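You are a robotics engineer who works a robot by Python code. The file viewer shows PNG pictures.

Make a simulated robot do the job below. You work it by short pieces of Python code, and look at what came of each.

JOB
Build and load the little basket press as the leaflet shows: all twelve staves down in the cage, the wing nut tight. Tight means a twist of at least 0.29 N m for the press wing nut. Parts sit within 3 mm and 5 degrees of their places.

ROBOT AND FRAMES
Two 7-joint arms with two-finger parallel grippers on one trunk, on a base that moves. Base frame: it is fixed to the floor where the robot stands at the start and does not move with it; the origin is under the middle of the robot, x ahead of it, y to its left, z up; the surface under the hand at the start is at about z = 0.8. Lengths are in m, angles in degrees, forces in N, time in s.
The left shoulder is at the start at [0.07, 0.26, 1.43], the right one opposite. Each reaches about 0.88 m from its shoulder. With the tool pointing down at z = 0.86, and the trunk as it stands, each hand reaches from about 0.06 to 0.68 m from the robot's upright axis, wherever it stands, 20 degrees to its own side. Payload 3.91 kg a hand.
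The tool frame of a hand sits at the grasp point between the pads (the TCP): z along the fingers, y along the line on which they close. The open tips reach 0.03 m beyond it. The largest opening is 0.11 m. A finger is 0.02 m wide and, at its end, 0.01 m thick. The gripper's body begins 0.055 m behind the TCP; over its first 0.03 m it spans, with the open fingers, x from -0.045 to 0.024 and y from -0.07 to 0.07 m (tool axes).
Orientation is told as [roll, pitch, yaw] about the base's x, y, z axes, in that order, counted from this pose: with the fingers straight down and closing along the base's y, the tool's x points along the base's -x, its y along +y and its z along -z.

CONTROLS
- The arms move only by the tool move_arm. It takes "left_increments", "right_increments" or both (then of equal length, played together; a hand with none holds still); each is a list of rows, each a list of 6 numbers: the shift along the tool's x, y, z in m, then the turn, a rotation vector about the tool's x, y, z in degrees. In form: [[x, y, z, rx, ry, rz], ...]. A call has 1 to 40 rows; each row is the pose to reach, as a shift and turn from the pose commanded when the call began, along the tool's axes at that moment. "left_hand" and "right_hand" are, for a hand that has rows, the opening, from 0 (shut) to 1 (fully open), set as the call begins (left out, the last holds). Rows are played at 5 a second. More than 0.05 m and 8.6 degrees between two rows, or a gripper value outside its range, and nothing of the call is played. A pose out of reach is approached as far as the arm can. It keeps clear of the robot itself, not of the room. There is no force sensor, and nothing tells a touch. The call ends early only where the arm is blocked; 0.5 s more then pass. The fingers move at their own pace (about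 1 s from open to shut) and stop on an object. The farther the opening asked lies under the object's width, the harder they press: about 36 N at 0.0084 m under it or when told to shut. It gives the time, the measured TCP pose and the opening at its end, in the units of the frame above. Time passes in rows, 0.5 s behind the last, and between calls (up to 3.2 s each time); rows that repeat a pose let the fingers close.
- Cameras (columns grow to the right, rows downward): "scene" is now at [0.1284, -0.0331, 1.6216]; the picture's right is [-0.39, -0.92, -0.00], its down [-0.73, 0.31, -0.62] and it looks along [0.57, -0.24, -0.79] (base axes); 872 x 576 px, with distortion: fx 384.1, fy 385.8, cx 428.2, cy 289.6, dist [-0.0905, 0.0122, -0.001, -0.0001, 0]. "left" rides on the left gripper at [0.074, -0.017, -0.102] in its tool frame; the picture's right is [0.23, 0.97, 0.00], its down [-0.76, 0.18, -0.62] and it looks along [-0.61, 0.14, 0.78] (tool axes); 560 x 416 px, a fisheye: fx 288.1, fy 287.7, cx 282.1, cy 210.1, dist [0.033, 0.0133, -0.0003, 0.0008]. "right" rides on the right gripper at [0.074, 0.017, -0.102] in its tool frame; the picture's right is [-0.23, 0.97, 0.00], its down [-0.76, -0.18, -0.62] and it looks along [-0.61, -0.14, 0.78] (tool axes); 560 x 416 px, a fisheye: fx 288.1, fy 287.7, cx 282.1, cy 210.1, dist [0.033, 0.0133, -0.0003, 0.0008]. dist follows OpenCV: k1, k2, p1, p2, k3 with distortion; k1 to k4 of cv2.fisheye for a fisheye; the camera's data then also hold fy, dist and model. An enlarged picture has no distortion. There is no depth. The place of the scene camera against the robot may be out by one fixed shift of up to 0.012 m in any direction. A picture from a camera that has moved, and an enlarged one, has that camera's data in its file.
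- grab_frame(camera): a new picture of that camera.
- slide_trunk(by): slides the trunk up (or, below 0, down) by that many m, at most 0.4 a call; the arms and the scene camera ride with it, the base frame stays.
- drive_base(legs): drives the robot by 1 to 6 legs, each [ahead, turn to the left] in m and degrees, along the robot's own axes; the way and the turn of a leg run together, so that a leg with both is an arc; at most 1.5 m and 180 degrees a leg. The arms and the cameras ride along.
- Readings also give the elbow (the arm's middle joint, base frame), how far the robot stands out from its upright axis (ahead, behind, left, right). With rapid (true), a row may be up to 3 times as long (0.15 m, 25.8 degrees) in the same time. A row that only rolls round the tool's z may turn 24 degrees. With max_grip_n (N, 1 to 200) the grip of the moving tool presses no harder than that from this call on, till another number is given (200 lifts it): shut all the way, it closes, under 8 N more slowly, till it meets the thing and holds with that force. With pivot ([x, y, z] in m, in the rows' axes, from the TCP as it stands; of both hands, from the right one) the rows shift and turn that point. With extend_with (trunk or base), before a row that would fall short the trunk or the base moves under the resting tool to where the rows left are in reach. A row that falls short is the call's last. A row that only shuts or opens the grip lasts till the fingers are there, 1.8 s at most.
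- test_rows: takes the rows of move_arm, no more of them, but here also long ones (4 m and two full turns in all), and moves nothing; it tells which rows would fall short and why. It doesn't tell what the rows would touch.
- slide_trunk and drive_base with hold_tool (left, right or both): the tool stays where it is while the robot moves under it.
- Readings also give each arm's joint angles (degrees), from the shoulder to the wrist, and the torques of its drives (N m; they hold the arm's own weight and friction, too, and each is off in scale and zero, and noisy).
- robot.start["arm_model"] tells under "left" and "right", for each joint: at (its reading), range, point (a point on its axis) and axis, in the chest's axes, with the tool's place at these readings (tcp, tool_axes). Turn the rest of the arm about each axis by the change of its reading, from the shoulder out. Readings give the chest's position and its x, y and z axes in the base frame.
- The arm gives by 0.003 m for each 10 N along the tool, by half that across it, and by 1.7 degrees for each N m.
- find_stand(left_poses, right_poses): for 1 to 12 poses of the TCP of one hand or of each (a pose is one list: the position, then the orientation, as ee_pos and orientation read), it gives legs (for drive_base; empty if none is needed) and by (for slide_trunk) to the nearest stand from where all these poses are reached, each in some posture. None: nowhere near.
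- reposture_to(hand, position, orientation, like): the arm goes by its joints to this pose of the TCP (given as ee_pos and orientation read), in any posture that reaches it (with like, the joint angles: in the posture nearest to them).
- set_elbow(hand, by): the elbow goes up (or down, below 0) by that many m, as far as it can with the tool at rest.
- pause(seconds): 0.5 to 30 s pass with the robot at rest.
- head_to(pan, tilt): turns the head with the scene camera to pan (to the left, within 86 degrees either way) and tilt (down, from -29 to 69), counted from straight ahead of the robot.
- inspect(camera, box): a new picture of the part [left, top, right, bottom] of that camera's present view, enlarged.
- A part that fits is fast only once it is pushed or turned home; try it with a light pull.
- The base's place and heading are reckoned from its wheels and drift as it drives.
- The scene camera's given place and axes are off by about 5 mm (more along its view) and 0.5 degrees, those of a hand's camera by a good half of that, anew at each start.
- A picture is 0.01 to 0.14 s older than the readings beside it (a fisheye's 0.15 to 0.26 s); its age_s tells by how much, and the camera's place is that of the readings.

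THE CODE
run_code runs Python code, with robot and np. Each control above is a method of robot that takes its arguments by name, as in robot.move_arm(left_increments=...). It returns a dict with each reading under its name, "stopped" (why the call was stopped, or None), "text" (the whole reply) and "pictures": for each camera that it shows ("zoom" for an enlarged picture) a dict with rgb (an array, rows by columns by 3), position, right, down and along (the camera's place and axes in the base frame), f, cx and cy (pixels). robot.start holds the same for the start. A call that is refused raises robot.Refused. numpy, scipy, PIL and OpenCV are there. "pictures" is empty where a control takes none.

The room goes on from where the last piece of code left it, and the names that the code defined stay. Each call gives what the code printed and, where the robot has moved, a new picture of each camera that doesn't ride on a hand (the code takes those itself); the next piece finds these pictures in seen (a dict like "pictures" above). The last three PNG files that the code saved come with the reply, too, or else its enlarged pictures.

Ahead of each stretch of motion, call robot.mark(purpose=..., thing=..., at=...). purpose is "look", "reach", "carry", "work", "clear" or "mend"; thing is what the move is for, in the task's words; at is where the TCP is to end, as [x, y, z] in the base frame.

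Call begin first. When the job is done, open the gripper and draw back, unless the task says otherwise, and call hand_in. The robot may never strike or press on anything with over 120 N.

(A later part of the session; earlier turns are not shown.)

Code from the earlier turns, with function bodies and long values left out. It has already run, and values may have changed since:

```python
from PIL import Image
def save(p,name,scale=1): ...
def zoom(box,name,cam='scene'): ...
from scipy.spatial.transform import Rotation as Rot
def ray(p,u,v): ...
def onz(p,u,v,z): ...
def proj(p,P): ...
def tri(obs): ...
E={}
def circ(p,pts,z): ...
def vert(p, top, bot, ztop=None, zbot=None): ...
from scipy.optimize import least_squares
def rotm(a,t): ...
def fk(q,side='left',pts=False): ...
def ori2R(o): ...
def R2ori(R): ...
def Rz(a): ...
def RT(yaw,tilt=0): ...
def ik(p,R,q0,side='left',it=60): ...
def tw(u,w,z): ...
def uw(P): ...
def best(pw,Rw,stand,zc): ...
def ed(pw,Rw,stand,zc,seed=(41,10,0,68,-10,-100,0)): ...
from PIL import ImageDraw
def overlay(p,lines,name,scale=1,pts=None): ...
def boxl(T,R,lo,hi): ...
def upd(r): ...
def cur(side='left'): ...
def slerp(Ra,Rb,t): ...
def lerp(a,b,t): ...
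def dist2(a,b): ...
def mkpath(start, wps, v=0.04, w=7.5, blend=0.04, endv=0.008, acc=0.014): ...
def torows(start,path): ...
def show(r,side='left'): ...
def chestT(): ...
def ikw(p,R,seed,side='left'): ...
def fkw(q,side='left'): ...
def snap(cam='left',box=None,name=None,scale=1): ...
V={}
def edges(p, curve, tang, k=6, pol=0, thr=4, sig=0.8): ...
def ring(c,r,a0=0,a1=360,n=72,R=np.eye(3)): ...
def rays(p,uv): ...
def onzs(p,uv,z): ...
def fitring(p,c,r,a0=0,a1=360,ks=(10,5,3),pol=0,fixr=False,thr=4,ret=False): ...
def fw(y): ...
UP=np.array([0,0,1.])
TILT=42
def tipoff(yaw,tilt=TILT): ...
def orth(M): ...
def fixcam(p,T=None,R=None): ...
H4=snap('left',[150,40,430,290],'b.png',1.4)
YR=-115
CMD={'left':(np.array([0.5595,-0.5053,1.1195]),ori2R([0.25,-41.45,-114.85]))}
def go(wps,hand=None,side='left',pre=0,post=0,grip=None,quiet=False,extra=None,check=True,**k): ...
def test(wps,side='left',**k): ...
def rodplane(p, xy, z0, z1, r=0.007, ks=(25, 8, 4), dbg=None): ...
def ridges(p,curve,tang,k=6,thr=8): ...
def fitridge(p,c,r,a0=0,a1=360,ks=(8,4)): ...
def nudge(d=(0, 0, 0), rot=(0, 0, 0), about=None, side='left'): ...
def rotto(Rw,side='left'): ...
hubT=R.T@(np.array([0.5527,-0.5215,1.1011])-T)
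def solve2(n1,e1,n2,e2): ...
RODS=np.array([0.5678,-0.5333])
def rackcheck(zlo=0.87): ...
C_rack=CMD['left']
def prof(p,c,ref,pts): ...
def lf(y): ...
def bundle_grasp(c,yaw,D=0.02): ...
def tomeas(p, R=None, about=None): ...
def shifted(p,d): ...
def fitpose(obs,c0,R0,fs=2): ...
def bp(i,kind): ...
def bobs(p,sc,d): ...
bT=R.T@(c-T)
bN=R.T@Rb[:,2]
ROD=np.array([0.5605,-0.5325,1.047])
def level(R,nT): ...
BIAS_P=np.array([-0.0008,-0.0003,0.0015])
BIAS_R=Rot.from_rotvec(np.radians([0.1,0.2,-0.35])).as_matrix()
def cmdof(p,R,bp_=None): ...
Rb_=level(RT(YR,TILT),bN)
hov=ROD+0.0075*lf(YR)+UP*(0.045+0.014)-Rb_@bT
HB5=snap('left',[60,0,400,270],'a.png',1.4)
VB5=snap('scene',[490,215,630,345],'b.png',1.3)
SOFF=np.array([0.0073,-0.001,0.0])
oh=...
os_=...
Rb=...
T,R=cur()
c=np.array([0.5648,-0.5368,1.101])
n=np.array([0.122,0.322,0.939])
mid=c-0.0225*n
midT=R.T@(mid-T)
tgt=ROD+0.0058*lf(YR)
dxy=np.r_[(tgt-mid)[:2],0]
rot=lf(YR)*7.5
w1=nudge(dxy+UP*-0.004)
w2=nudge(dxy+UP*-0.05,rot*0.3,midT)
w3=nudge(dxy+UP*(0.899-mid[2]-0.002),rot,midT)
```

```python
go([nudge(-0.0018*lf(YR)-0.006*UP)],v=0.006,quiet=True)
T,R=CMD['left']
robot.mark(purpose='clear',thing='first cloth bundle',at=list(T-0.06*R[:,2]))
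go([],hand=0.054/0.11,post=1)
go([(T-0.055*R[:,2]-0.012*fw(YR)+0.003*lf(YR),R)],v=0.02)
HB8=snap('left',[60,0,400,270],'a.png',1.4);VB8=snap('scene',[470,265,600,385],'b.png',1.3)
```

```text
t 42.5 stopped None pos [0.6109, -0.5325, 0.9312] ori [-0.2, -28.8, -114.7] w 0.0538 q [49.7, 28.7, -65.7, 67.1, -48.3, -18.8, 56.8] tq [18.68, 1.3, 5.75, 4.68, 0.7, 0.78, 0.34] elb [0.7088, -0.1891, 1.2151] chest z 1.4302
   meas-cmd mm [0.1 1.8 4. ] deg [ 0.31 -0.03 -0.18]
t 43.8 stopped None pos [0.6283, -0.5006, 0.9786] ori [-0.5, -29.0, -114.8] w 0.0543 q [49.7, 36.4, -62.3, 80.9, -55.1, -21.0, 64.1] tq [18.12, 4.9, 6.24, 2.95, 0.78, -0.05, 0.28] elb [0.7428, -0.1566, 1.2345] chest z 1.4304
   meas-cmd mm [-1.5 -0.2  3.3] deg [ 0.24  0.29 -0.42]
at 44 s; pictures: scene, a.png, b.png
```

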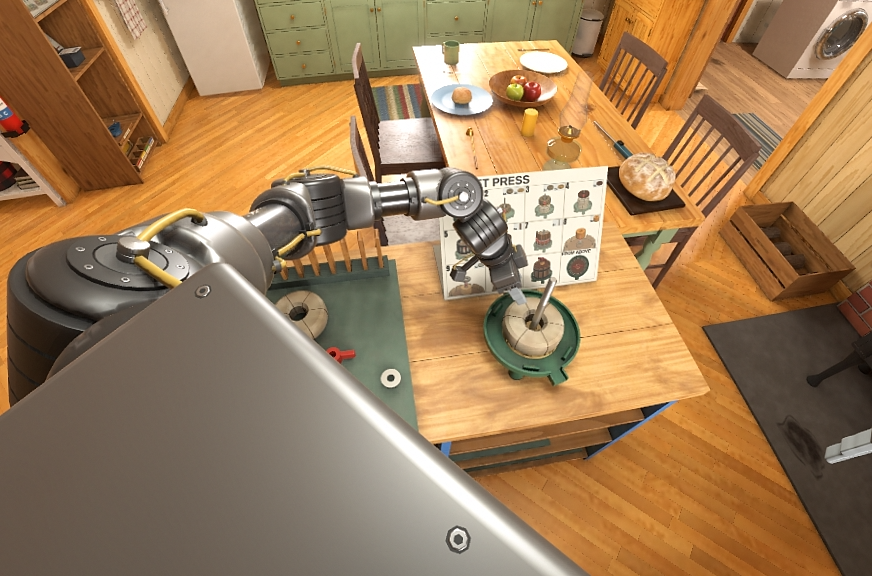

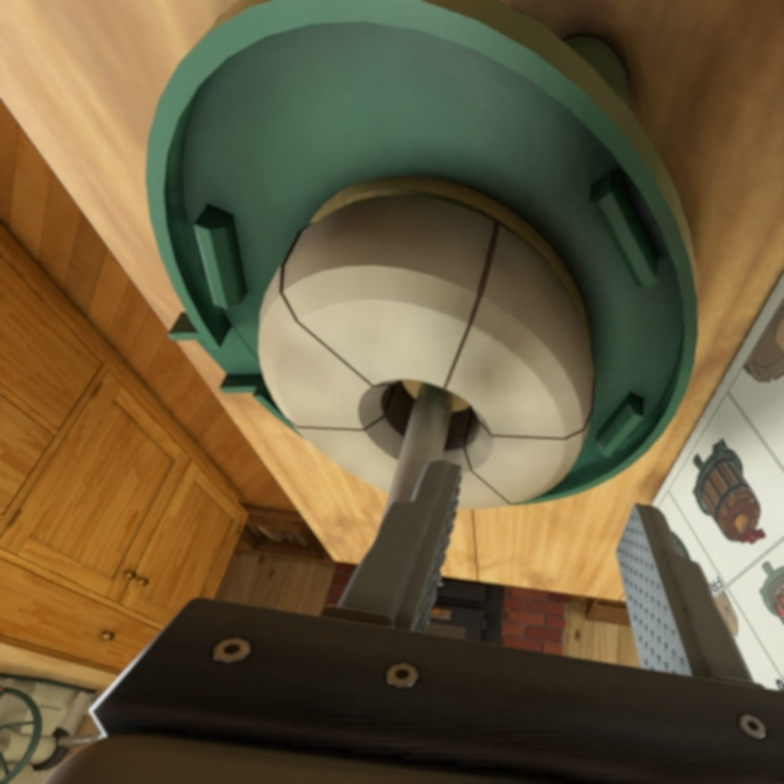

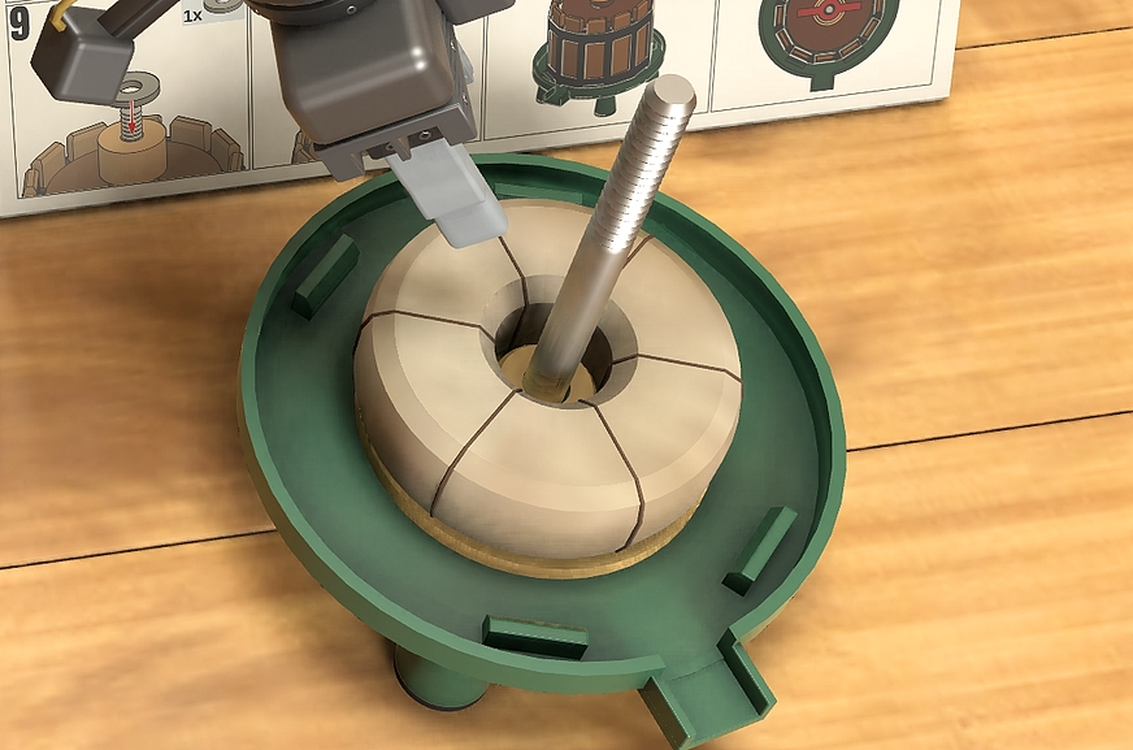

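```python
oh=bobs(fixcam(HB8),1.4,{'0o':(469,323),'0i':(445,389),'1o':(297,321),'1i':(371,386),'1c':(281,291),'2o':(298,427),'2i':(364,429),'5o':(566,437),'5i':(491,435),'4i':(467,467),'4o':(511,503)})
os_=bobs(shifted(VB8,SOFF),1.3,{'0i':(481,325),'0o':(394,311),'1i':(513,391),'1o':(452,465),'2i':(595,404),'2o':(635,477),'2c':(643,505),'3i':(638,354),'3o':(724,370),'4i':(526,277),'5o':(0,0)} )
os_=(os_[0],os_[1][:-1],os_[2][:-1])
for o in ([oh],[os_],[oh,os_]):
    c,Rb,e=fitpose(o,[0.561,-0.533,0.90],Rz(60));print(c,Rb[:,2],e)
p=shifted(VB8,SOFF);print('bundle ring',fitring(p,[0.5605,-0.5325,0.902],0.0585,a0=100,a1=280,ks=(5,3),thr=1.5),'plate',fitring(p,[0.5605,-0.5325,0.857],0.066,a0=100,a1=200,ks=(5,3),fixr=True))
print('rod',rodplane(VB8,RODS,0.93,1.0,r=0.008,ks=(5,3)))
# stand-0 pictures -> present frame
A=E['all'];zs=0.818
P0={'rack1':fitridge(E['plates'],[0.6247,-0.1107,zs],0.054)[0],'rack2':fitridge(A,onz(A,222,465,zs),0.054)[0],
 'dark':fitring(E['plates'],[0.664,0.033,0.824],0.066,ks=(8,4,3))[0],'washer':fitring(E['plates'],onz(E['plates'],770,246,0.822),0.022)[0],
 'nut':fitring(E['plates'],onz(E['plates'],482,112,0.834),0.0083,ks=(5,3))[0],'spacer':fitring(E['plates'],onz(E['plates'],179,104,0.84),0.0087,ks=(5,3))[0],
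 'b1':np.r_[circ(E['stv'],[(555,358),(533,397),(573,421),(628,408),(640,367)],0.856)[0],0.856],'b2':np.r_[circ(E['stv'],[(196,400),(218,433),(276,432),(307,393),(282,357),(227,359)],0.856)[0],0.856]}
for k_,v in P0.items(): print(k_,v)
```

```text
[ 0.5621 -0.5268  0.9002] [ 0.0074 -0.0082  0.9999] 0.84
[ 0.5624 -0.5311  0.8982] [-0.0854  0.0636  0.9943] 13.16
[ 0.561  -0.5285  0.8994] [0.0129 0.016  0.9998] 9.01
bundle ring (array([ 0.5611, -0.5308,  0.902 ]), np.float64(0.05961), 'n=23/29 rms=0.33mm') plate (array([ 0.5622, -0.5311,  0.857 ]), 0.066, 'n=62/65 rms=0.22mm')
rod (array([0.8237, 0.567 ]), array([ 0.5677, -0.5333]), np.float64(0.00797), array([-0.1 ,  0.12]))
rack1 [ 0.6267 -0.111   0.818 ]
rack2 [0.713  0.1809 0.818 ]
dark [0.6644 0.0341 0.824 ]
washer [ 0.6201 -0.2101  0.822 ]
nut [ 0.7285 -0.1152  0.834 ]
spacer [0.7807 0.0083 0.84  ]
b1 [ 0.8055 -0.2343  0.856 ]
b2 [ 0.863  -0.0785  0.856 ]
at 44 s; pictures: none, as the robot has not moved
```

```python
def bp(i,kind): r_,z_={'i':(0.028,0),'o':(0.060,0),'c':(0.0665,-0.005)}[kind];a=np.radians(60*i);return [r_*np.cos(a),r_*np.sin(a),z_]
def now(k_): return P0[k_]+np.array([-0.0025,0.0105,-0.002])
Y2=-75;c2=now('rack2');g2=c2+UP*0.003-tipoff(Y2);print(g2)
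pre=g2-0.035*RT(Y2,TILT)[:,2]+0.015*UP
robot.mark(purpose='reach',thing='second rack plate',at=list(g2))
go([(np.array([0.66,-0.30,0.99]),RT(-105,36)),(np.array([0.68,0.12,0.95]),RT(-80,TILT)),cmdof(pre,RT(Y2,TILT),np.array([0,0,0.004]))],hand=0.55,blend=0.08)
H2b=snap('left',[130,0,450,260],'a.png',1.4);HF=snap('left',name='b.png',scale=1.5)
h=fixcam(H2b)
for z in (0.815,0.817): print(fitring(h,[c2[0],c2[1],z],0.066,ks=(16,8,3)))
```

```text
[0.7073 0.2036 0.848 ]
t 48.5 stopped None pos [0.7005, 0.2282, 0.8877] ori [-0.4, -42.0, -74.7] w 0.0601 q [-47.2, 59.5, -76.4, 64.7, 76.1, 11.0, 78.4] tq [-11.77, 13.94, -3.65, -2.24, 1.32, -0.03, 0.32] elb [0.6877, 0.2627, 1.2751] chest z 1.4305
   meas-cmd mm [-0.7  2.   2.7] deg [ 0.02  0.49 -0.32]
(array([0.707 , 0.1905, 0.815 ]), np.float64(0.06754), 'n=72/72 rms=0.13mm')
(array([0.7059, 0.1936, 0.817 ]), np.float64(0.06618), 'n=72/72 rms=0.13mm')
at 49 s; pictures: scene, a.png, b.png
```

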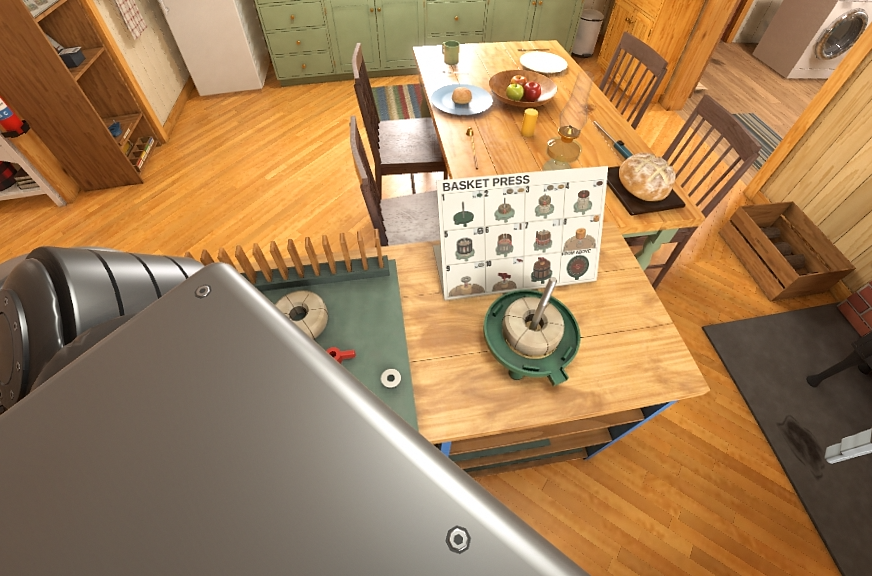

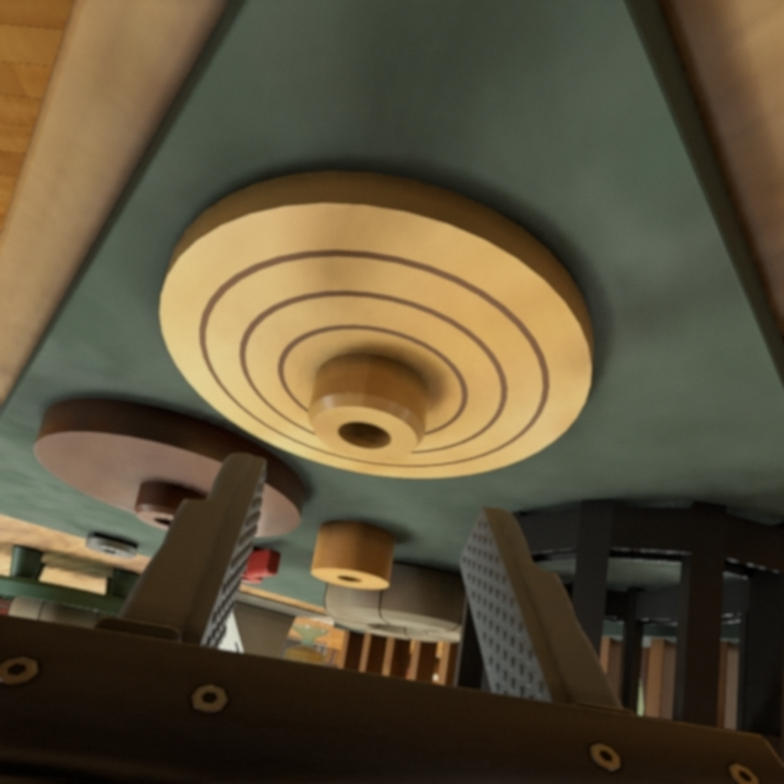

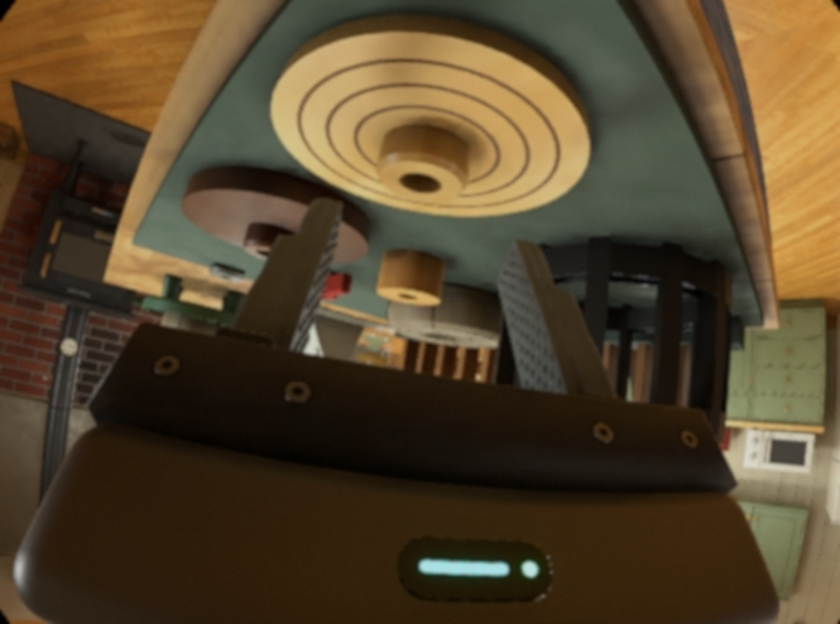

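```python
c2=np.array([0.7058,0.1938,0.8171]);g2=c2+UP*0.003-tipoff(Y2)
go([tomeas(g2,RT(Y2,TILT))],v=0.018)
go([],hand=0,post=1)
H2c=snap('left',[150,40,430,290],'c.png',1.2);h=fixcam(H2c);T,R=cur()
for z in (0.815,0.817): print(fitridge(h,[c2[0],c2[1],z],0.054,a0=20,a1=190),fitring(h,[c2[0],c2[1],z+0.016],0.0087,ks=(8,4)))
print(R2ori(R),R.T@(c2+0.016*UP-T),hubT)
```

```text
t 49.8 stopped None pos [0.7014, 0.2032, 0.8522] ori [0.2, -42.1, -74.9] w 0.0601 q [-42.4, 56.6, -75.3, 61.9, 70.7, 11.2, 77.4] tq [-10.34, 14.8, -2.79, -1.79, 1.34, -0.17, 0.17] elb [0.6764, 0.2543, 1.2511] chest z 1.4305
   meas-cmd mm [-1.8 -0.8  5.8] deg [-0.04  0.32 -0.08]
t 51.4 stopped None pos [0.7031, 0.2035, 0.8518] ori [0.1, -42.3, -74.9] w 0.0361 q [-42.4, 56.5, -75.2, 61.4, 70.6, 11.5, 77.8] tq [-10.82, 14.18, -2.49, -2.27, 1.22, -0.37, 0.3] elb [0.673, 0.2543, 1.2555] chest z 1.4305
   meas-cmd mm [-0.1 -0.5  5.4] deg [-0.25  0.34 -0.15]
(array([0.7085, 0.1887, 0.815 ]), np.float64(0.05608), 'n=72/72 rms=0.12mm') (array([0.7091, 0.1871, 0.831 ]), np.float64(0.00896), 'n=72/72 rms=0.09mm')
(array([0.7067, 0.1928, 0.817 ]), np.float64(0.05429), 'n=72/72 rms=0.12mm') (array([0.7068, 0.1927, 0.833 ]), np.float64(0.00857), 'n=72/72 rms=0.08mm')
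[  0.1 -42.3 -74.9] [0.0051 0.     0.0206] [-0.0017  0.0006  0.0247]
at 51 s; pictures: scene, c.png
```

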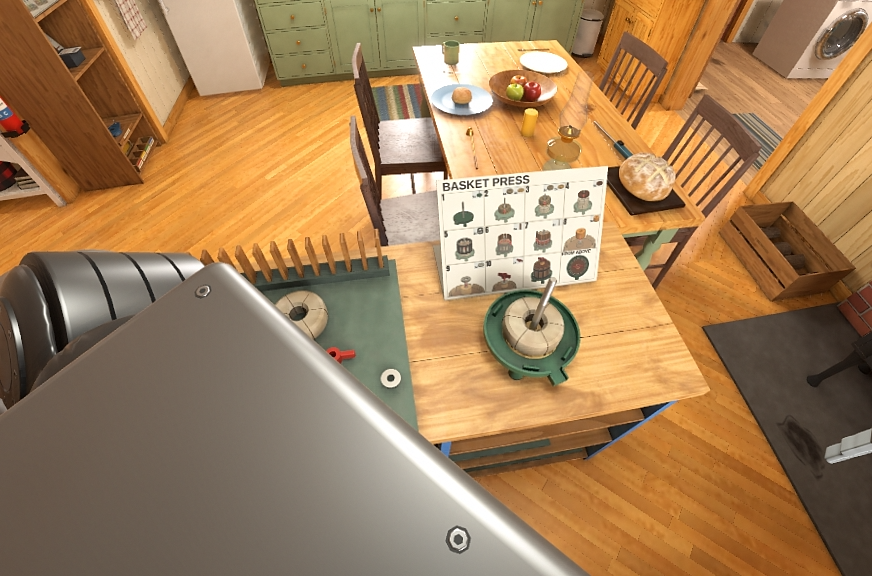

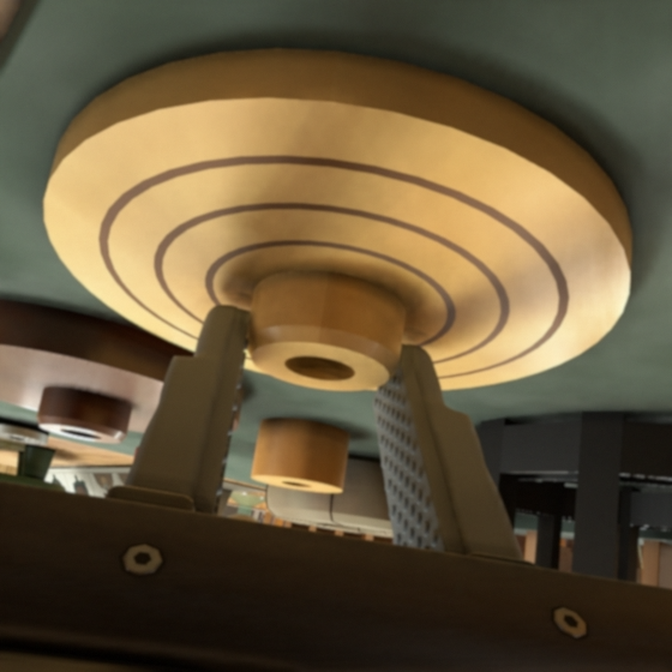

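```python
hubT=R.T@(np.array([0.7067,0.1928,0.833])-T)
hov=C_rack[0]+0.0036*fw(YR)+0.0045*UP
robot.mark(purpose='carry',thing='second rack plate',at=[hov[0],hov[1],0.946])
T,R=CMD['left']
go([(T+UP*0.08+[-0.005,-0.02,0],R,0.03),(np.array([0.66,-0.08,1.03]),RT(-97,TILT)),(np.array([0.60,-0.36,hov[2]+0.012]),RT(-112,TILT)),(hov+UP*0.010,C_rack[1],None,0.012),(hov,C_rack[1],0.01)],blend=0.07)
def rackcheck(zlo=0.93,zh=0.93,rr=0.054,ridge=True,dz=-0.017):
    T,R=cur();hub=T+R@hubT
    Hh=fixcam(snap('left',[200,0,400,210]));Vv=snap('scene',[485,225,630,345])
    ch,rh,i1=fitring(Hh,hub,0.0087,ks=(8,4));nh,xh,ra,le=rodplane(Hh,ROD,zh,min(0.99,hub[2]-0.095),r=0.008,ks=(10,5,3),dbg='a.png')
    if ridge: cs,rs,i2=fitridge(Vv,hub+[0.0073,-0.001,dz],rr,ks=(8,4))
    else: cs,rs,i2=fitring(Vv,hub+[0.0073,-0.001,dz],rr,a0=150,a1=380,ks=(10,5,3))
    ns=np.array([0.8237,0.567]);xs=RODS
    overlay(Vv,[(ring(cs,rs)[0],'red')],'b.png')
    eh=nh@(xh-ch[:2]);es=ns@(xs-cs[:2]);d=solve2(nh,eh,ns,es)
    print('hand',ch,rh,i1,xh,ra,le);print('scene',cs,rs,i2,rodplane(Vv,RODS,zlo,hub[2]-0.11,r=0.008,ks=(4,3)));print('lateral mm',eh*1000,es*1000,'shift',d*1000,'rod',ch[:2]+d);return d
d=rackcheck()
```

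```text
t 56.7 stopped None pos [0.5703, -0.5178, 1.1031] ori [-0.3, -42.3, -114.4] w 0.0357 q [48.3, 36.4, -47.6, 101.1, -62.4, -27.2, 76.3] tq [17.26, 4.6, 7.17, 3.25, 1.47, -0.15, 0.35] elb [0.7456, -0.1544, 1.2299] chest z 1.4276
   meas-cmd mm [3.5 0.  5.4] deg [0.27 0.24 0.15]
hand [ 0.5662 -0.5281  1.0843] 0.00876 n=72/72 rms=0.06mm [ 0.5615 -0.5328] 0.00834 [-0.04  1.08]
scene [ 0.5708 -0.5316  1.0673] 0.05503 n=48/51 rms=0.20mm (array([0.8243, 0.5661]), array([ 0.5678, -0.5333]), np.float64(0.00795), array([-0.16, -0.95]))
lateral mm -3.0018768615597033 -3.4463765039449865 shift [-3.497  -0.9981] rod [ 0.5627 -0.5291]
at 57 s; pictures: scene, a.png, b.png
```

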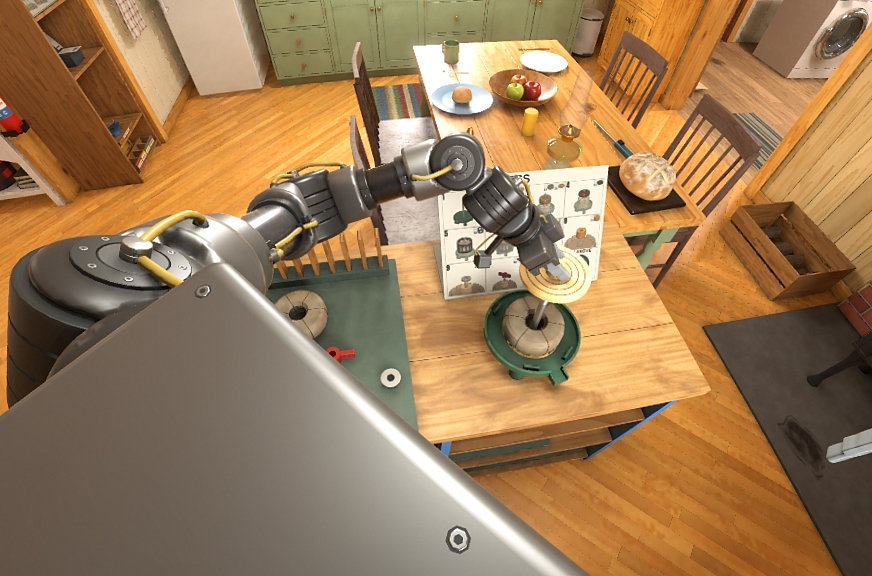

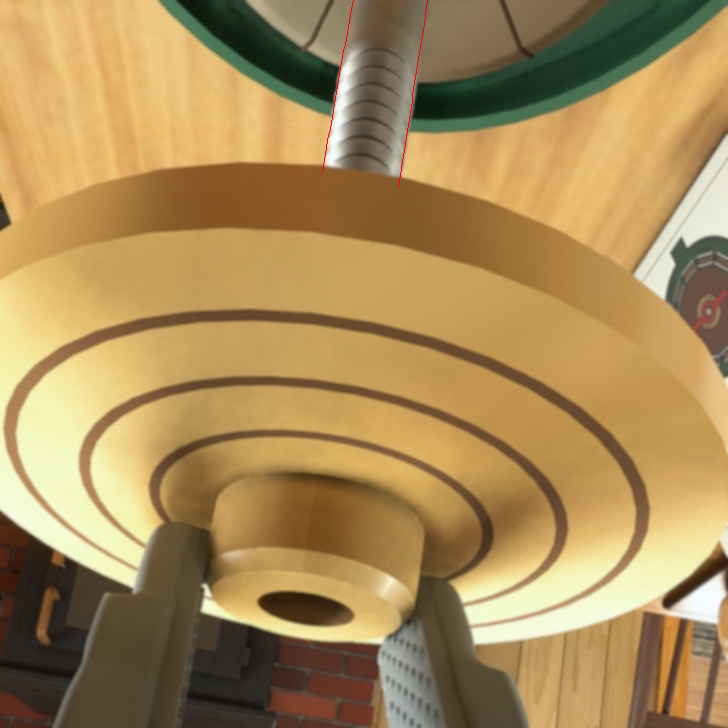

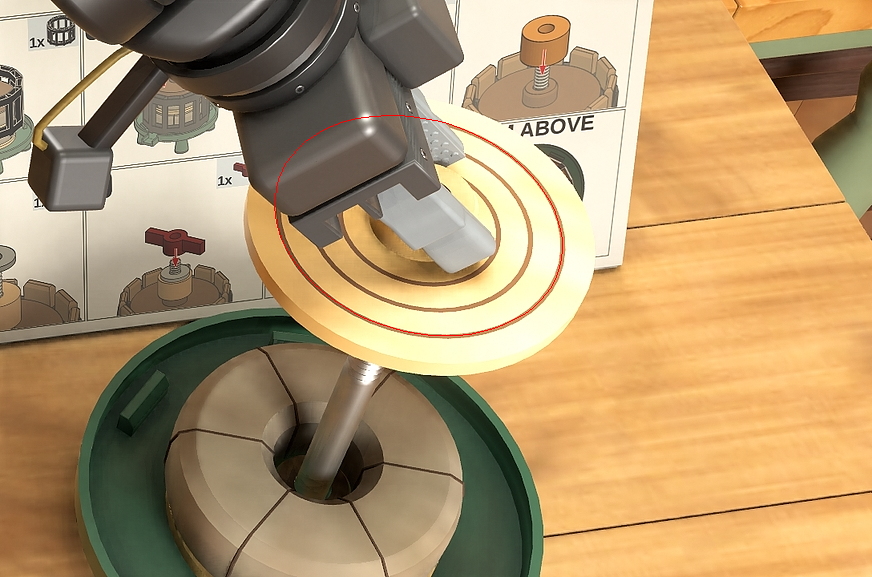

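```python
def nR(n): 
    n=np.array(n,float)/np.linalg.norm(n);ax=np.cross(UP,n);return rotm(ax,np.arcsin(np.linalg.norm(ax))) if np.linalg.norm(ax)>1e-9 else np.eye(3)
def fitdisc(ps,c,feats,n=(0,0,1),ks=(8,4,3),name=None):
    # feats: (radius,dz,'ridge'/'edge',a0,a1); returns centre, normal
    x=np.r_[c,n[0],n[1]].astype(float)
    for k in ks:
        Rn=nR([x[3],x[4],1]);data=[]
        for p in ps:
            for f in feats:
                cu=ring(x[:3]+Rn[:,2]*f[1],f[0],f[3],f[4],R=Rn);uv=ridges(p,*cu,k=k) if f[2]=='ridge' else edges(p,*cu,k=k,thr=3)[0]
                if len(uv): data.append((p,f,uv,rays(p,uv)))
        def res(x):
            nn=np.array([x[3],x[4],1]);nn=nn/np.linalg.norm(nn);o=[]
            for p,f,uv,D in data:
                cc=x[:3]+nn*f[1];t=((cc-p['position'])@nn)/(D@nn);X=p['position']+D*t[:,None];e=X-cc;rr=np.linalg.norm(e,axis=1);Y=cc+e*(f[0]/rr)[:,None]
                tg=np.cross(nn,e);q=proj(p,Y);tt=proj(p,Y+tg*1e-3)-q;tt/=np.linalg.norm(tt,axis=1)[:,None];o.append((uv-q)[:,0]*tt[:,1]-(uv-q)[:,1]*tt[:,0])
            return np.concatenate(o)
        s=least_squares(res,x,loss='cauchy',f_scale=0.6,x_scale=[1,1,1,15,15]);x=s.x
    Rn=nR([x[3],x[4],1])
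    if name: overlay(ps[0],[(ring(x[:3]+Rn[:,2]*f[1],f[0],R=Rn)[0],'red') for f in feats],name,1.3)
    return x[:3],Rn[:,2],'in=%d/%d med=%.2fpx'%((np.abs(s.fun)<1.5).sum(),len(s.fun),np.median(np.abs(s.fun)))
RK=[(0.054,0,'ridge',0,360),(0.042,0,'ridge',0,360),(0.030,0,'ridge',0,360),(0.066,0,'edge',0,360)]
T,R=cur();hub=T+R@hubT
Hh=fixcam(snap('left',[150,20,440,270]));Vv=shifted(snap('scene',[505,235,615,320]),SOFF)
print(fitdisc([Hh],hub-0.016*UP,RK,ks=(12,6,3),name='a.png'),hub)
print(fitdisc([Vv],hub-0.016*UP,RK,ks=(12,6,3)))
print('on mat',fitdisc([fixcam(H2c)],[0.7067,0.1928,0.817],RK),fitdisc([fixcam(H4)],[0.6255,-0.1,0.817],RK))
```

```text
(array([ 0.5662, -0.5279,  1.0686]), array([0.0059, 0.0157, 0.9999]), 'in=213/217 med=0.16px') [ 0.5661 -0.5283  1.0843]
(array([ 0.5611, -0.5284,  1.0702]), array([0.0001, 0.0182, 0.9998]), 'in=184/189 med=0.14px')
on mat (array([0.7063, 0.1937, 0.8175]), array([0.0049, 0.0027, 1.    ]), 'in=209/214 med=0.16px') (array([ 0.6251, -0.0997,  0.8165]), array([0.0027, 0.0017, 1.    ]), 'in=206/207 med=0.15px')
at 57 s; pictures: a.png
```

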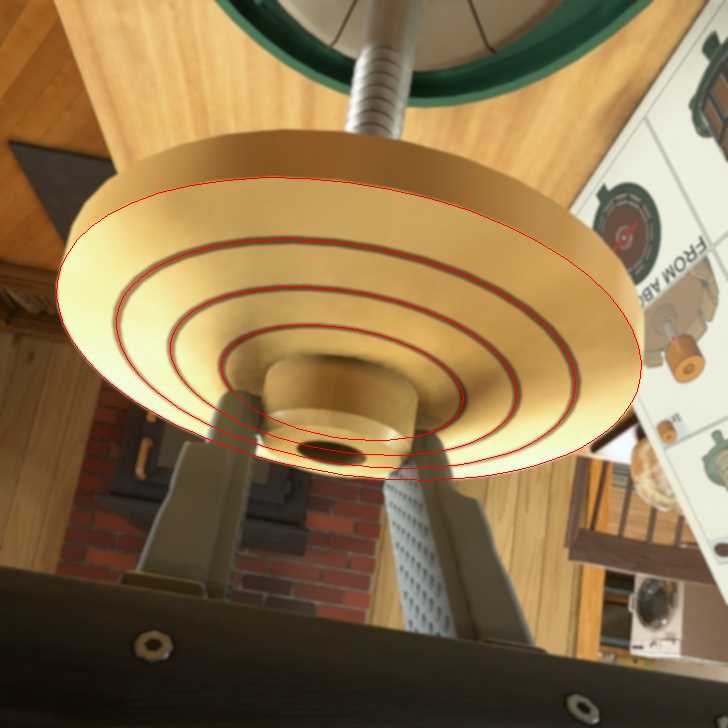

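```python
a=nudge([-0.0035,-0.001,-0.008],[0.85,-0.1,0],hubT);b=(a[0]-UP*0.035,a[1])
go([(a[0],a[1],0.006,0.003),(b[0],b[1],0.009)])
Hh=fixcam(snap('left',[150,20,440,270],'a.png',1.2));T,R=cur()
print(fitdisc([Hh],T+R@hubT-0.016*UP,RK,ks=(12,6,3)))
```

```text
t 58.4 stopped None pos [0.564, -0.5196, 1.0576] ori [-0.6, -41.7, -114.5] w 0.0346 q [44.2, 34.9, -49.1, 96.6, -56.3, -28.1, 68.9] tq [17.15, 4.93, 6.41, 4.05, 1.27, -0.09, 0.28] elb [0.7324, -0.143, 1.2069] chest z 1.4276
   meas-cmd mm [ 0.7 -0.5  2.7] deg [ 0.06  0.29 -0.15]
(array([ 0.5608, -0.5276,  1.0232]), array([-0.015 , -0.0275,  0.9995]), 'in=209/215 med=0.16px')
at 58 s; pictures: scene, a.png
```

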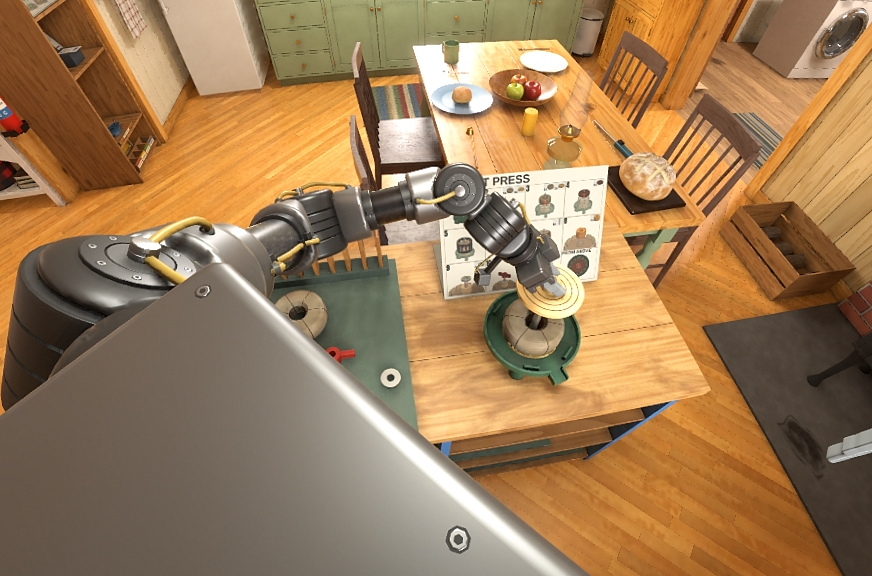

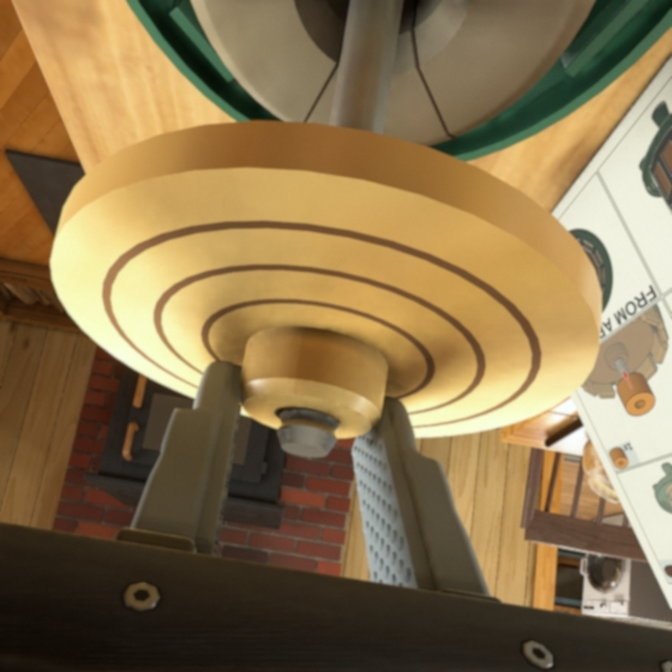

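```python
go([nudge(-0.0005*fw(YR)-0.1135*UP)],v=0.022,endv=0.004)
Hh=fixcam(snap('left',[150,20,440,270],'a.png',1.2));T,R=cur()
print(fitdisc([Hh],T+R@hubT-0.016*UP,RK,ks=(12,6,3)))
Vv=snap('scene',[470,265,600,385],'b.png',1.2)
print(fitdisc([shifted(Vv,SOFF)],[0.5605,-0.532,0.91],RK,ks=(12,6,3)))
```

```text
t 60.0 stopped None pos [0.5637, -0.5192, 0.9442] ori [-0.6, -42.0, -114.3] w 0.0346 q [35.7, 30.8, -52.3, 81.5, -39.6, -22.9, 49.4] tq [14.21, 3.92, 4.58, 4.01, 0.68, 0.08, 0.19] elb [0.699, -0.1297, 1.1625] chest z 1.4277
   meas-cmd mm [ 0.2 -0.6  2.8] deg [-0.21  0.42  0.05]
(array([ 0.5604, -0.5275,  0.9097]), array([-0.0071, -0.0107,  0.9999]), 'in=213/214 med=0.17px')
(array([ 0.5583, -0.5285,  0.9134]), array([-0.0162, -0.0108,  0.9998]), 'in=173/178 med=0.11px')
at 60 s; pictures: scene, a.png, b.png
```

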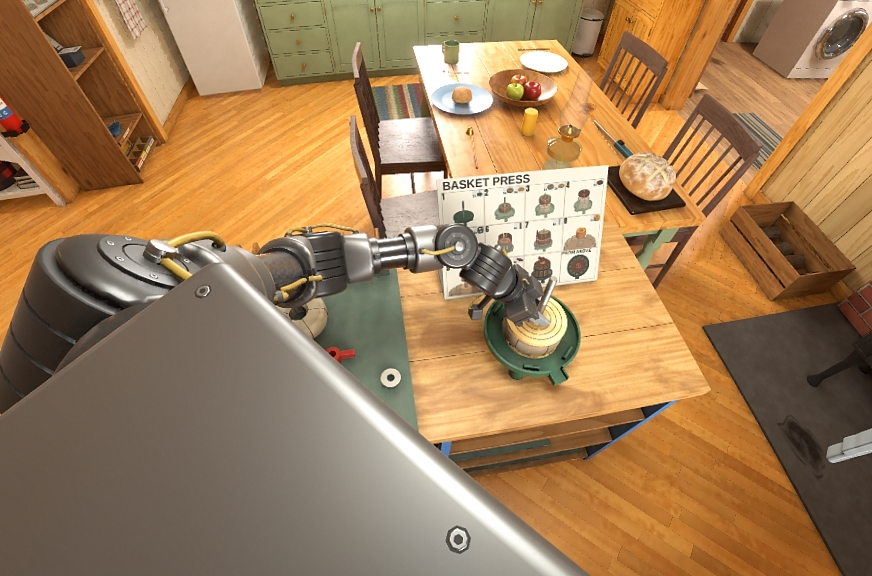

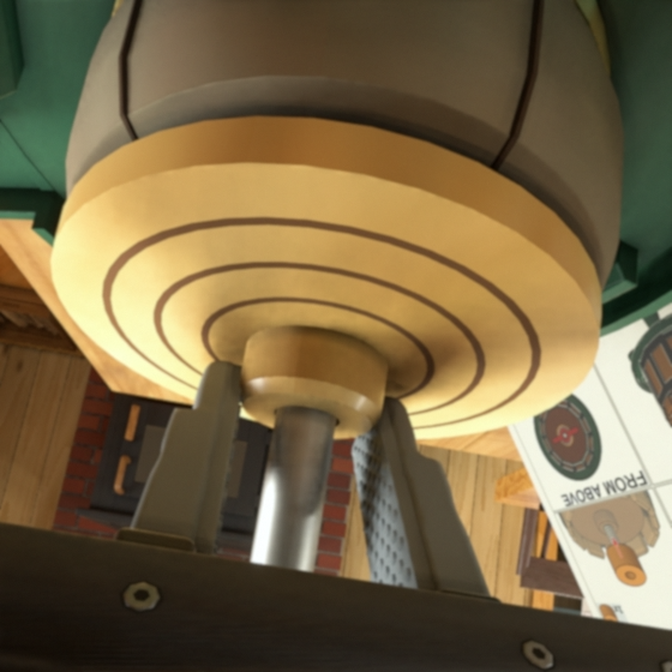

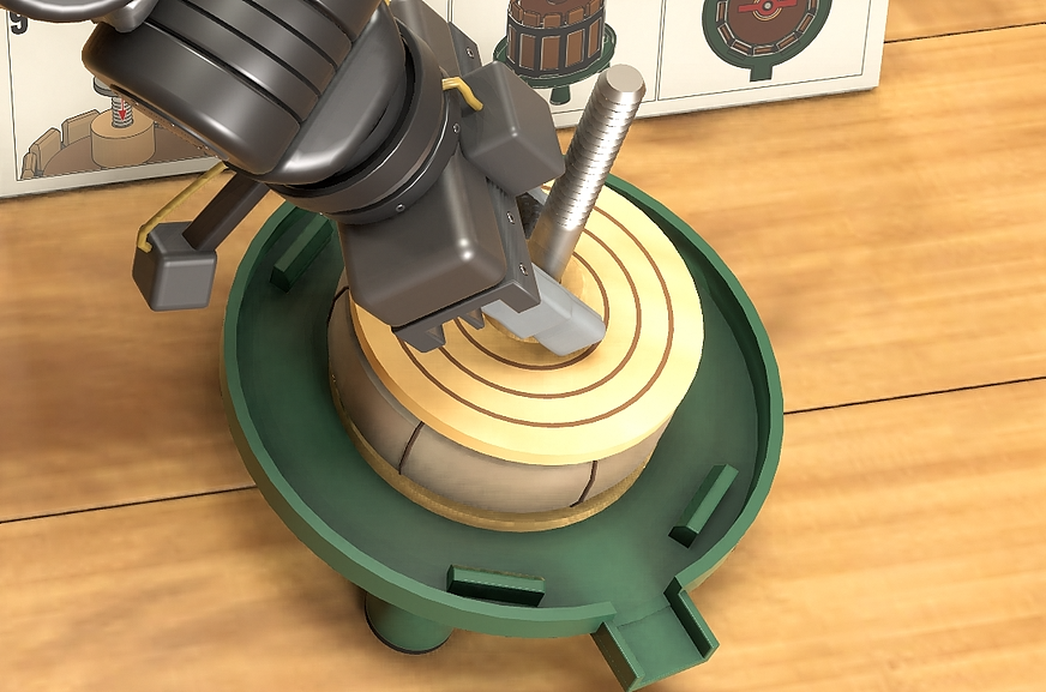

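```python
def crop(p,box,name,scale=3,gamma=1.0,lines=None):
    a=np.asarray(p['rgb']).astype(float)/255;im=Image.fromarray((a**gamma*255).astype(np.uint8)).crop(box)
    im=im.resize((int(im.width*scale),int(im.height*scale)),Image.BICUBIC);d=ImageDraw.Draw(im)
    for L,c in (lines or []):
        q=(proj(p,L)-box[:2]+0.5)*scale-0.5;d.line([tuple(x) for x in q],fill=c,width=1)
    im.save(name)
crop(E['cage2'],(90,110,550,540),'a.png',2.5,0.5)
crop(H2c,(380,300,560,520),'b.png',4,0.5)
```

```text
at 60 s; pictures: a.png, b.png
```

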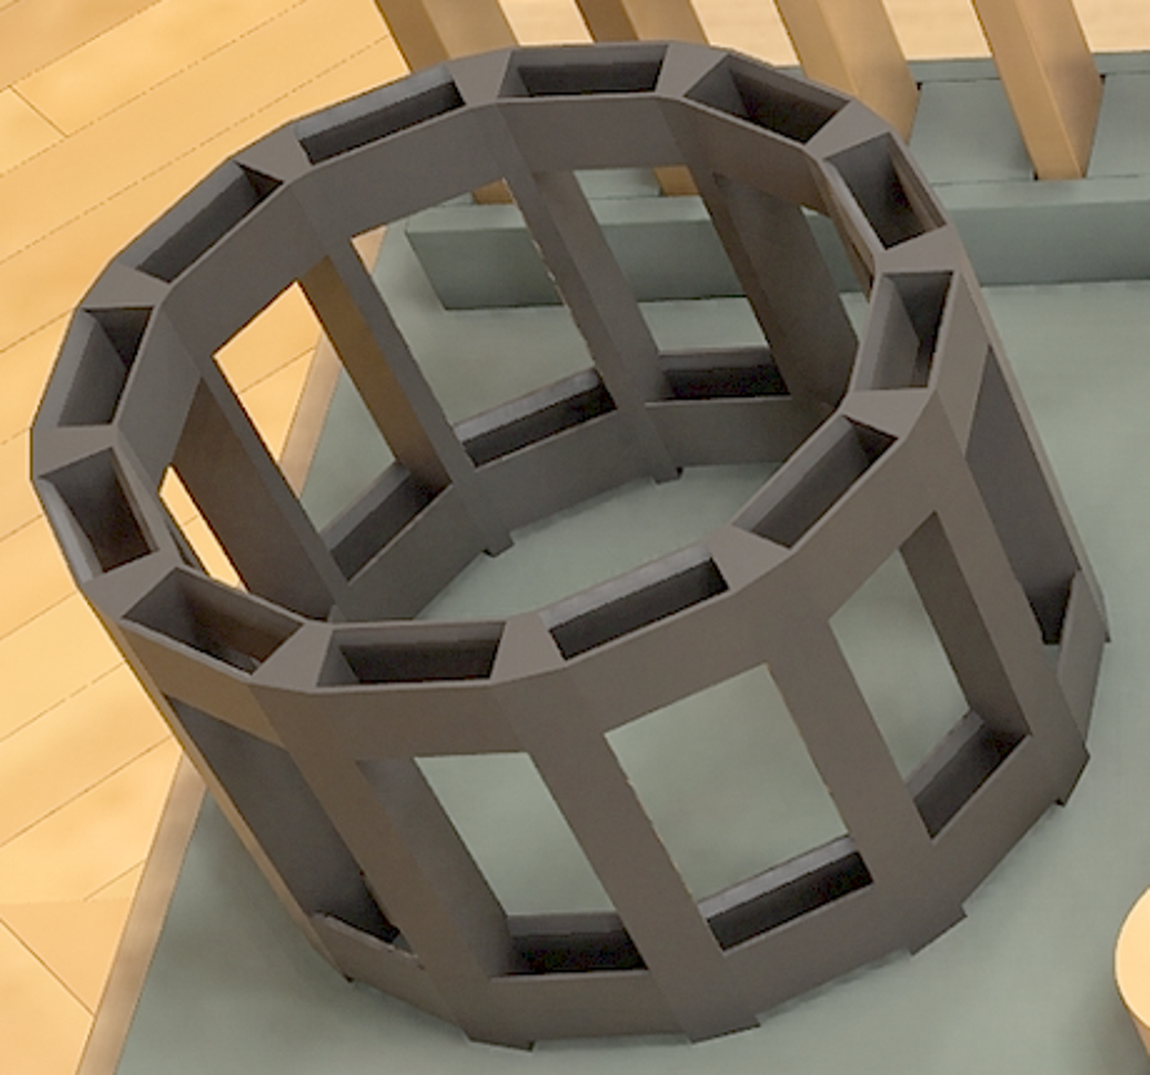

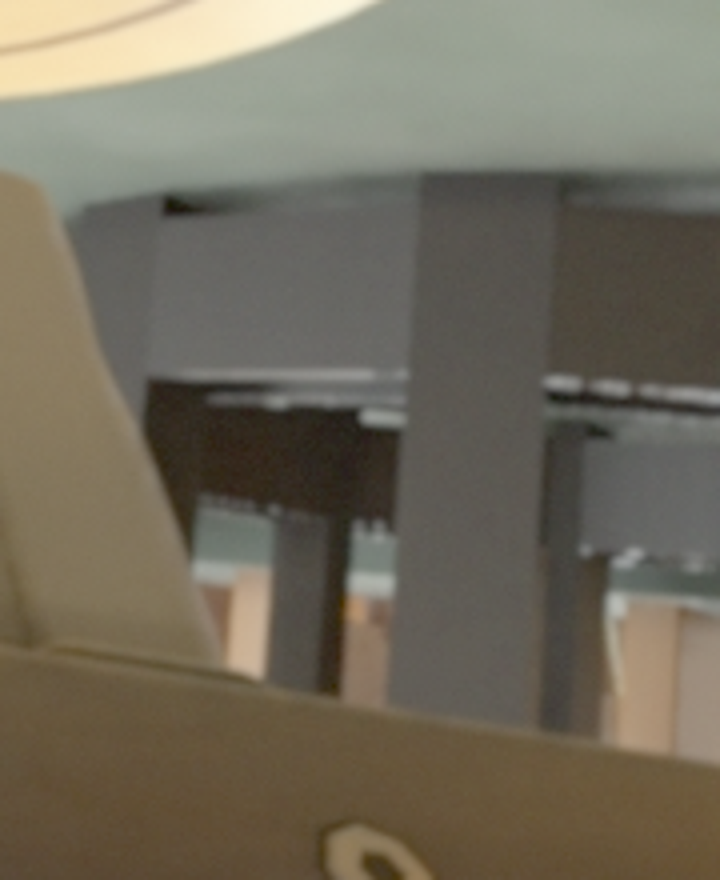

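```python
SL={0:[(330,628),(506,622),(492,680),(316,687)],1:[(537,612),(706,543),(728,588),(563,660)],2:[(730,523),(843,415),(897,437),(788,547)],3:[(848,392),(880,272),(953,271),(928,387)],
4:[(884,249),(822,158),(888,134),(948,226)],5:[(808,146),(685,95),(725,54),(848,100)],6:[(655,91),(497,97),(512,52),(668,44)],10:[(113,445),(157,553),(85,580),(40,476)],11:[(180,567),(303,625),(250,675),(121,618)]}
un=lambda q:(np.array(q,float)+0.5)/2.5-0.5+[90,110]
def cpt(c,a,k_,r_,t,z): d=fw(a+30*k_);return np.array([c[0],c[1],z])+r_*d+t*lf(a+30*k_)
def res(x):
    cx,cy,zt,a,ri,ro,hw,ra=x;o=[]
    for k_,q in SL.items(): o.append((proj(E['cage2'],[cpt((cx,cy),a,k_,r_,t,zt) for r_,t in((ri,-hw),(ri,hw),(ro,hw),(ro,-hw))])-un(q)).ravel())
    o.append((proj(E['cage2'],[cpt((cx,cy),a,0,ra,-hw,0.810),cpt((cx,cy),a,0,ra,hw,0.810),cpt((cx,cy),a,1,ra,-hw,0.810),cpt((cx,cy),a,1,ra,hw,0.810),cpt((cx,cy),a,2,ra,-hw,0.810),cpt((cx,cy),a,0,ra,hw,zt),cpt((cx,cy),a,1,ra,-hw,zt)])-un([(531,1049),(690,1043),(759,1024),(913,955),(965,915),(490,687),(563,667)])).ravel())
    return np.concatenate(o)
s=least_squares(res,[0.92,0.107,0.915,165,0.07,0.084,0.016,0.086],loss='soft_l1');print(s.x,np.round(np.std(s.fun),2),np.round(s.fun[-14:],1))
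CG0=s.x.copy();cx,cy,zt,a,ri,ro,hw,ra=CG0
def onplane(p,uv,X0,n): o,d=ray(p,*uv);return o+d*((X0-o)@n)/(d@n)
for nm,uv,k_,r_ in [('win top',(528,752),0,ra),('win bot',(651,976),0,ra),('ring bot',(686,1035),0,ra),('win top1',(605,735),1,ra),('win bot1',(723,953),1,ra),('in top',(497,100),6,-1),('in win',(533,170),6,0.069)]:
    if r_<0: X=onz(E['cage2'],*un(uv),zt)
    else: X=onplane(E['cage2'],un(uv),cpt((cx,cy),a,k_,r_,0,0),fw(a+30*k_))
    e=X-[cx,cy,0];print(nm,round(e@fw(a+30*k_),4),round(e@lf(a+30*k_),4),round(X[2]-0.81,4))
# base lugs seen from this stand
p=shifted(V['base'],SOFF)
for q in [(247,211),(287,163),(388,135),(455,142),(581,423),(623,371),(384,461),(460,473)]:
    X=onz(p,*q,0.849);e=X[:2]-[0.5605,-0.5325];print(np.round(np.linalg.norm(e),4),np.round(np.degrees(np.arctan2(e[1],e[0])),1),X)
```

```text
[  0.9113   0.1069   0.9242 160.7468   0.0713   0.085    0.016    0.0867] 0.81 [-0.8  0.7 -0.5 -0.1 -0.   0.4 -1.4  0.2  0.   0.  -0.5 -1.4  1.4 -0.7]
win top 0.0867 0.0162 0.094
win bot 0.0867 0.0159 0.0229
ring bot 0.0867 0.0163 0.0027
win top1 0.0867 -0.0159 0.0936
win bot1 0.0867 -0.0156 0.0243
in top 0.071 0.016 0.1142
in win 0.069 0.0145 0.0962
0.0903 36.7 [ 0.6328 -0.4785  0.849 ]
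0.0896 12.9 [ 0.6478 -0.5124  0.849 ]
0.086 -24.8 [ 0.6386 -0.5685  0.849 ]
0.087 -47.5 [ 0.6192 -0.5966  0.849 ]
0.0979 -167.9 [ 0.4648 -0.5531  0.849 ]
0.1003 -146.5 [ 0.4769 -0.5879  0.849 ]
0.1 134.1 [ 0.4909 -0.4607  0.849 ]
0.1006 153.8 [ 0.4702 -0.4881  0.849 ]
at 60 s; pictures: none, as the robot has not moved
```

```python
TB=20;YB=-62
def bundle_grasp2(c,yaw,D=0.017): return np.array(c)-0.0426*lf(yaw)-0.0075*fw(yaw)-UP*D-tipoff(yaw,TB)
cB2=now('b2')+[0.003,0.003,-0.001];gb=bundle_grasp2(cB2,YB);print(cB2,gb)
robot.mark(purpose='clear',thing='second rack plate',at=list(CMD['left'][0]-0.06*fw(YR)+0.05*UP))
go([],hand=0.62,post=1,quiet=True)
T,R=CMD['left']
robot.mark(purpose='reach',thing='second cloth bundle',at=list(gb))
go([(T-0.06*fw(YR)+0.045*UP,R,0.03),(np.array([0.72,-0.17,0.98]),RT(-80,28)),cmdof(gb+UP*0.042-0.012*fw(YB),RT(YB,TB),np.array([0,0,0.004]))],blend=0.06)
HB=snap('left',name='b.png',scale=1.3);HBa=snap('left',[210,10,550,270],'a.png',1.4)
```

```text
[ 0.8635 -0.065   0.853 ] [ 0.822  -0.0776  0.8676]
t 64.3 stopped None pos [0.8194, -0.0677, 0.9079] ori [-0.3, -19.9, -61.8] w 0.0684 q [-14.6, 83.1, -47.7, 103.8, -8.1, -20.9, 93.1] tq [2.69, 19.93, 3.47, 0.41, 0.62, -0.33, 0.26] elb [0.8029, 0.1423, 1.3581] chest z 1.4296
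   meas-cmd mm [ 3.1 -0.7  2.3] deg [ 0.05  0.5  -0.25]
at 64 s; pictures: scene, b.png, a.png
```

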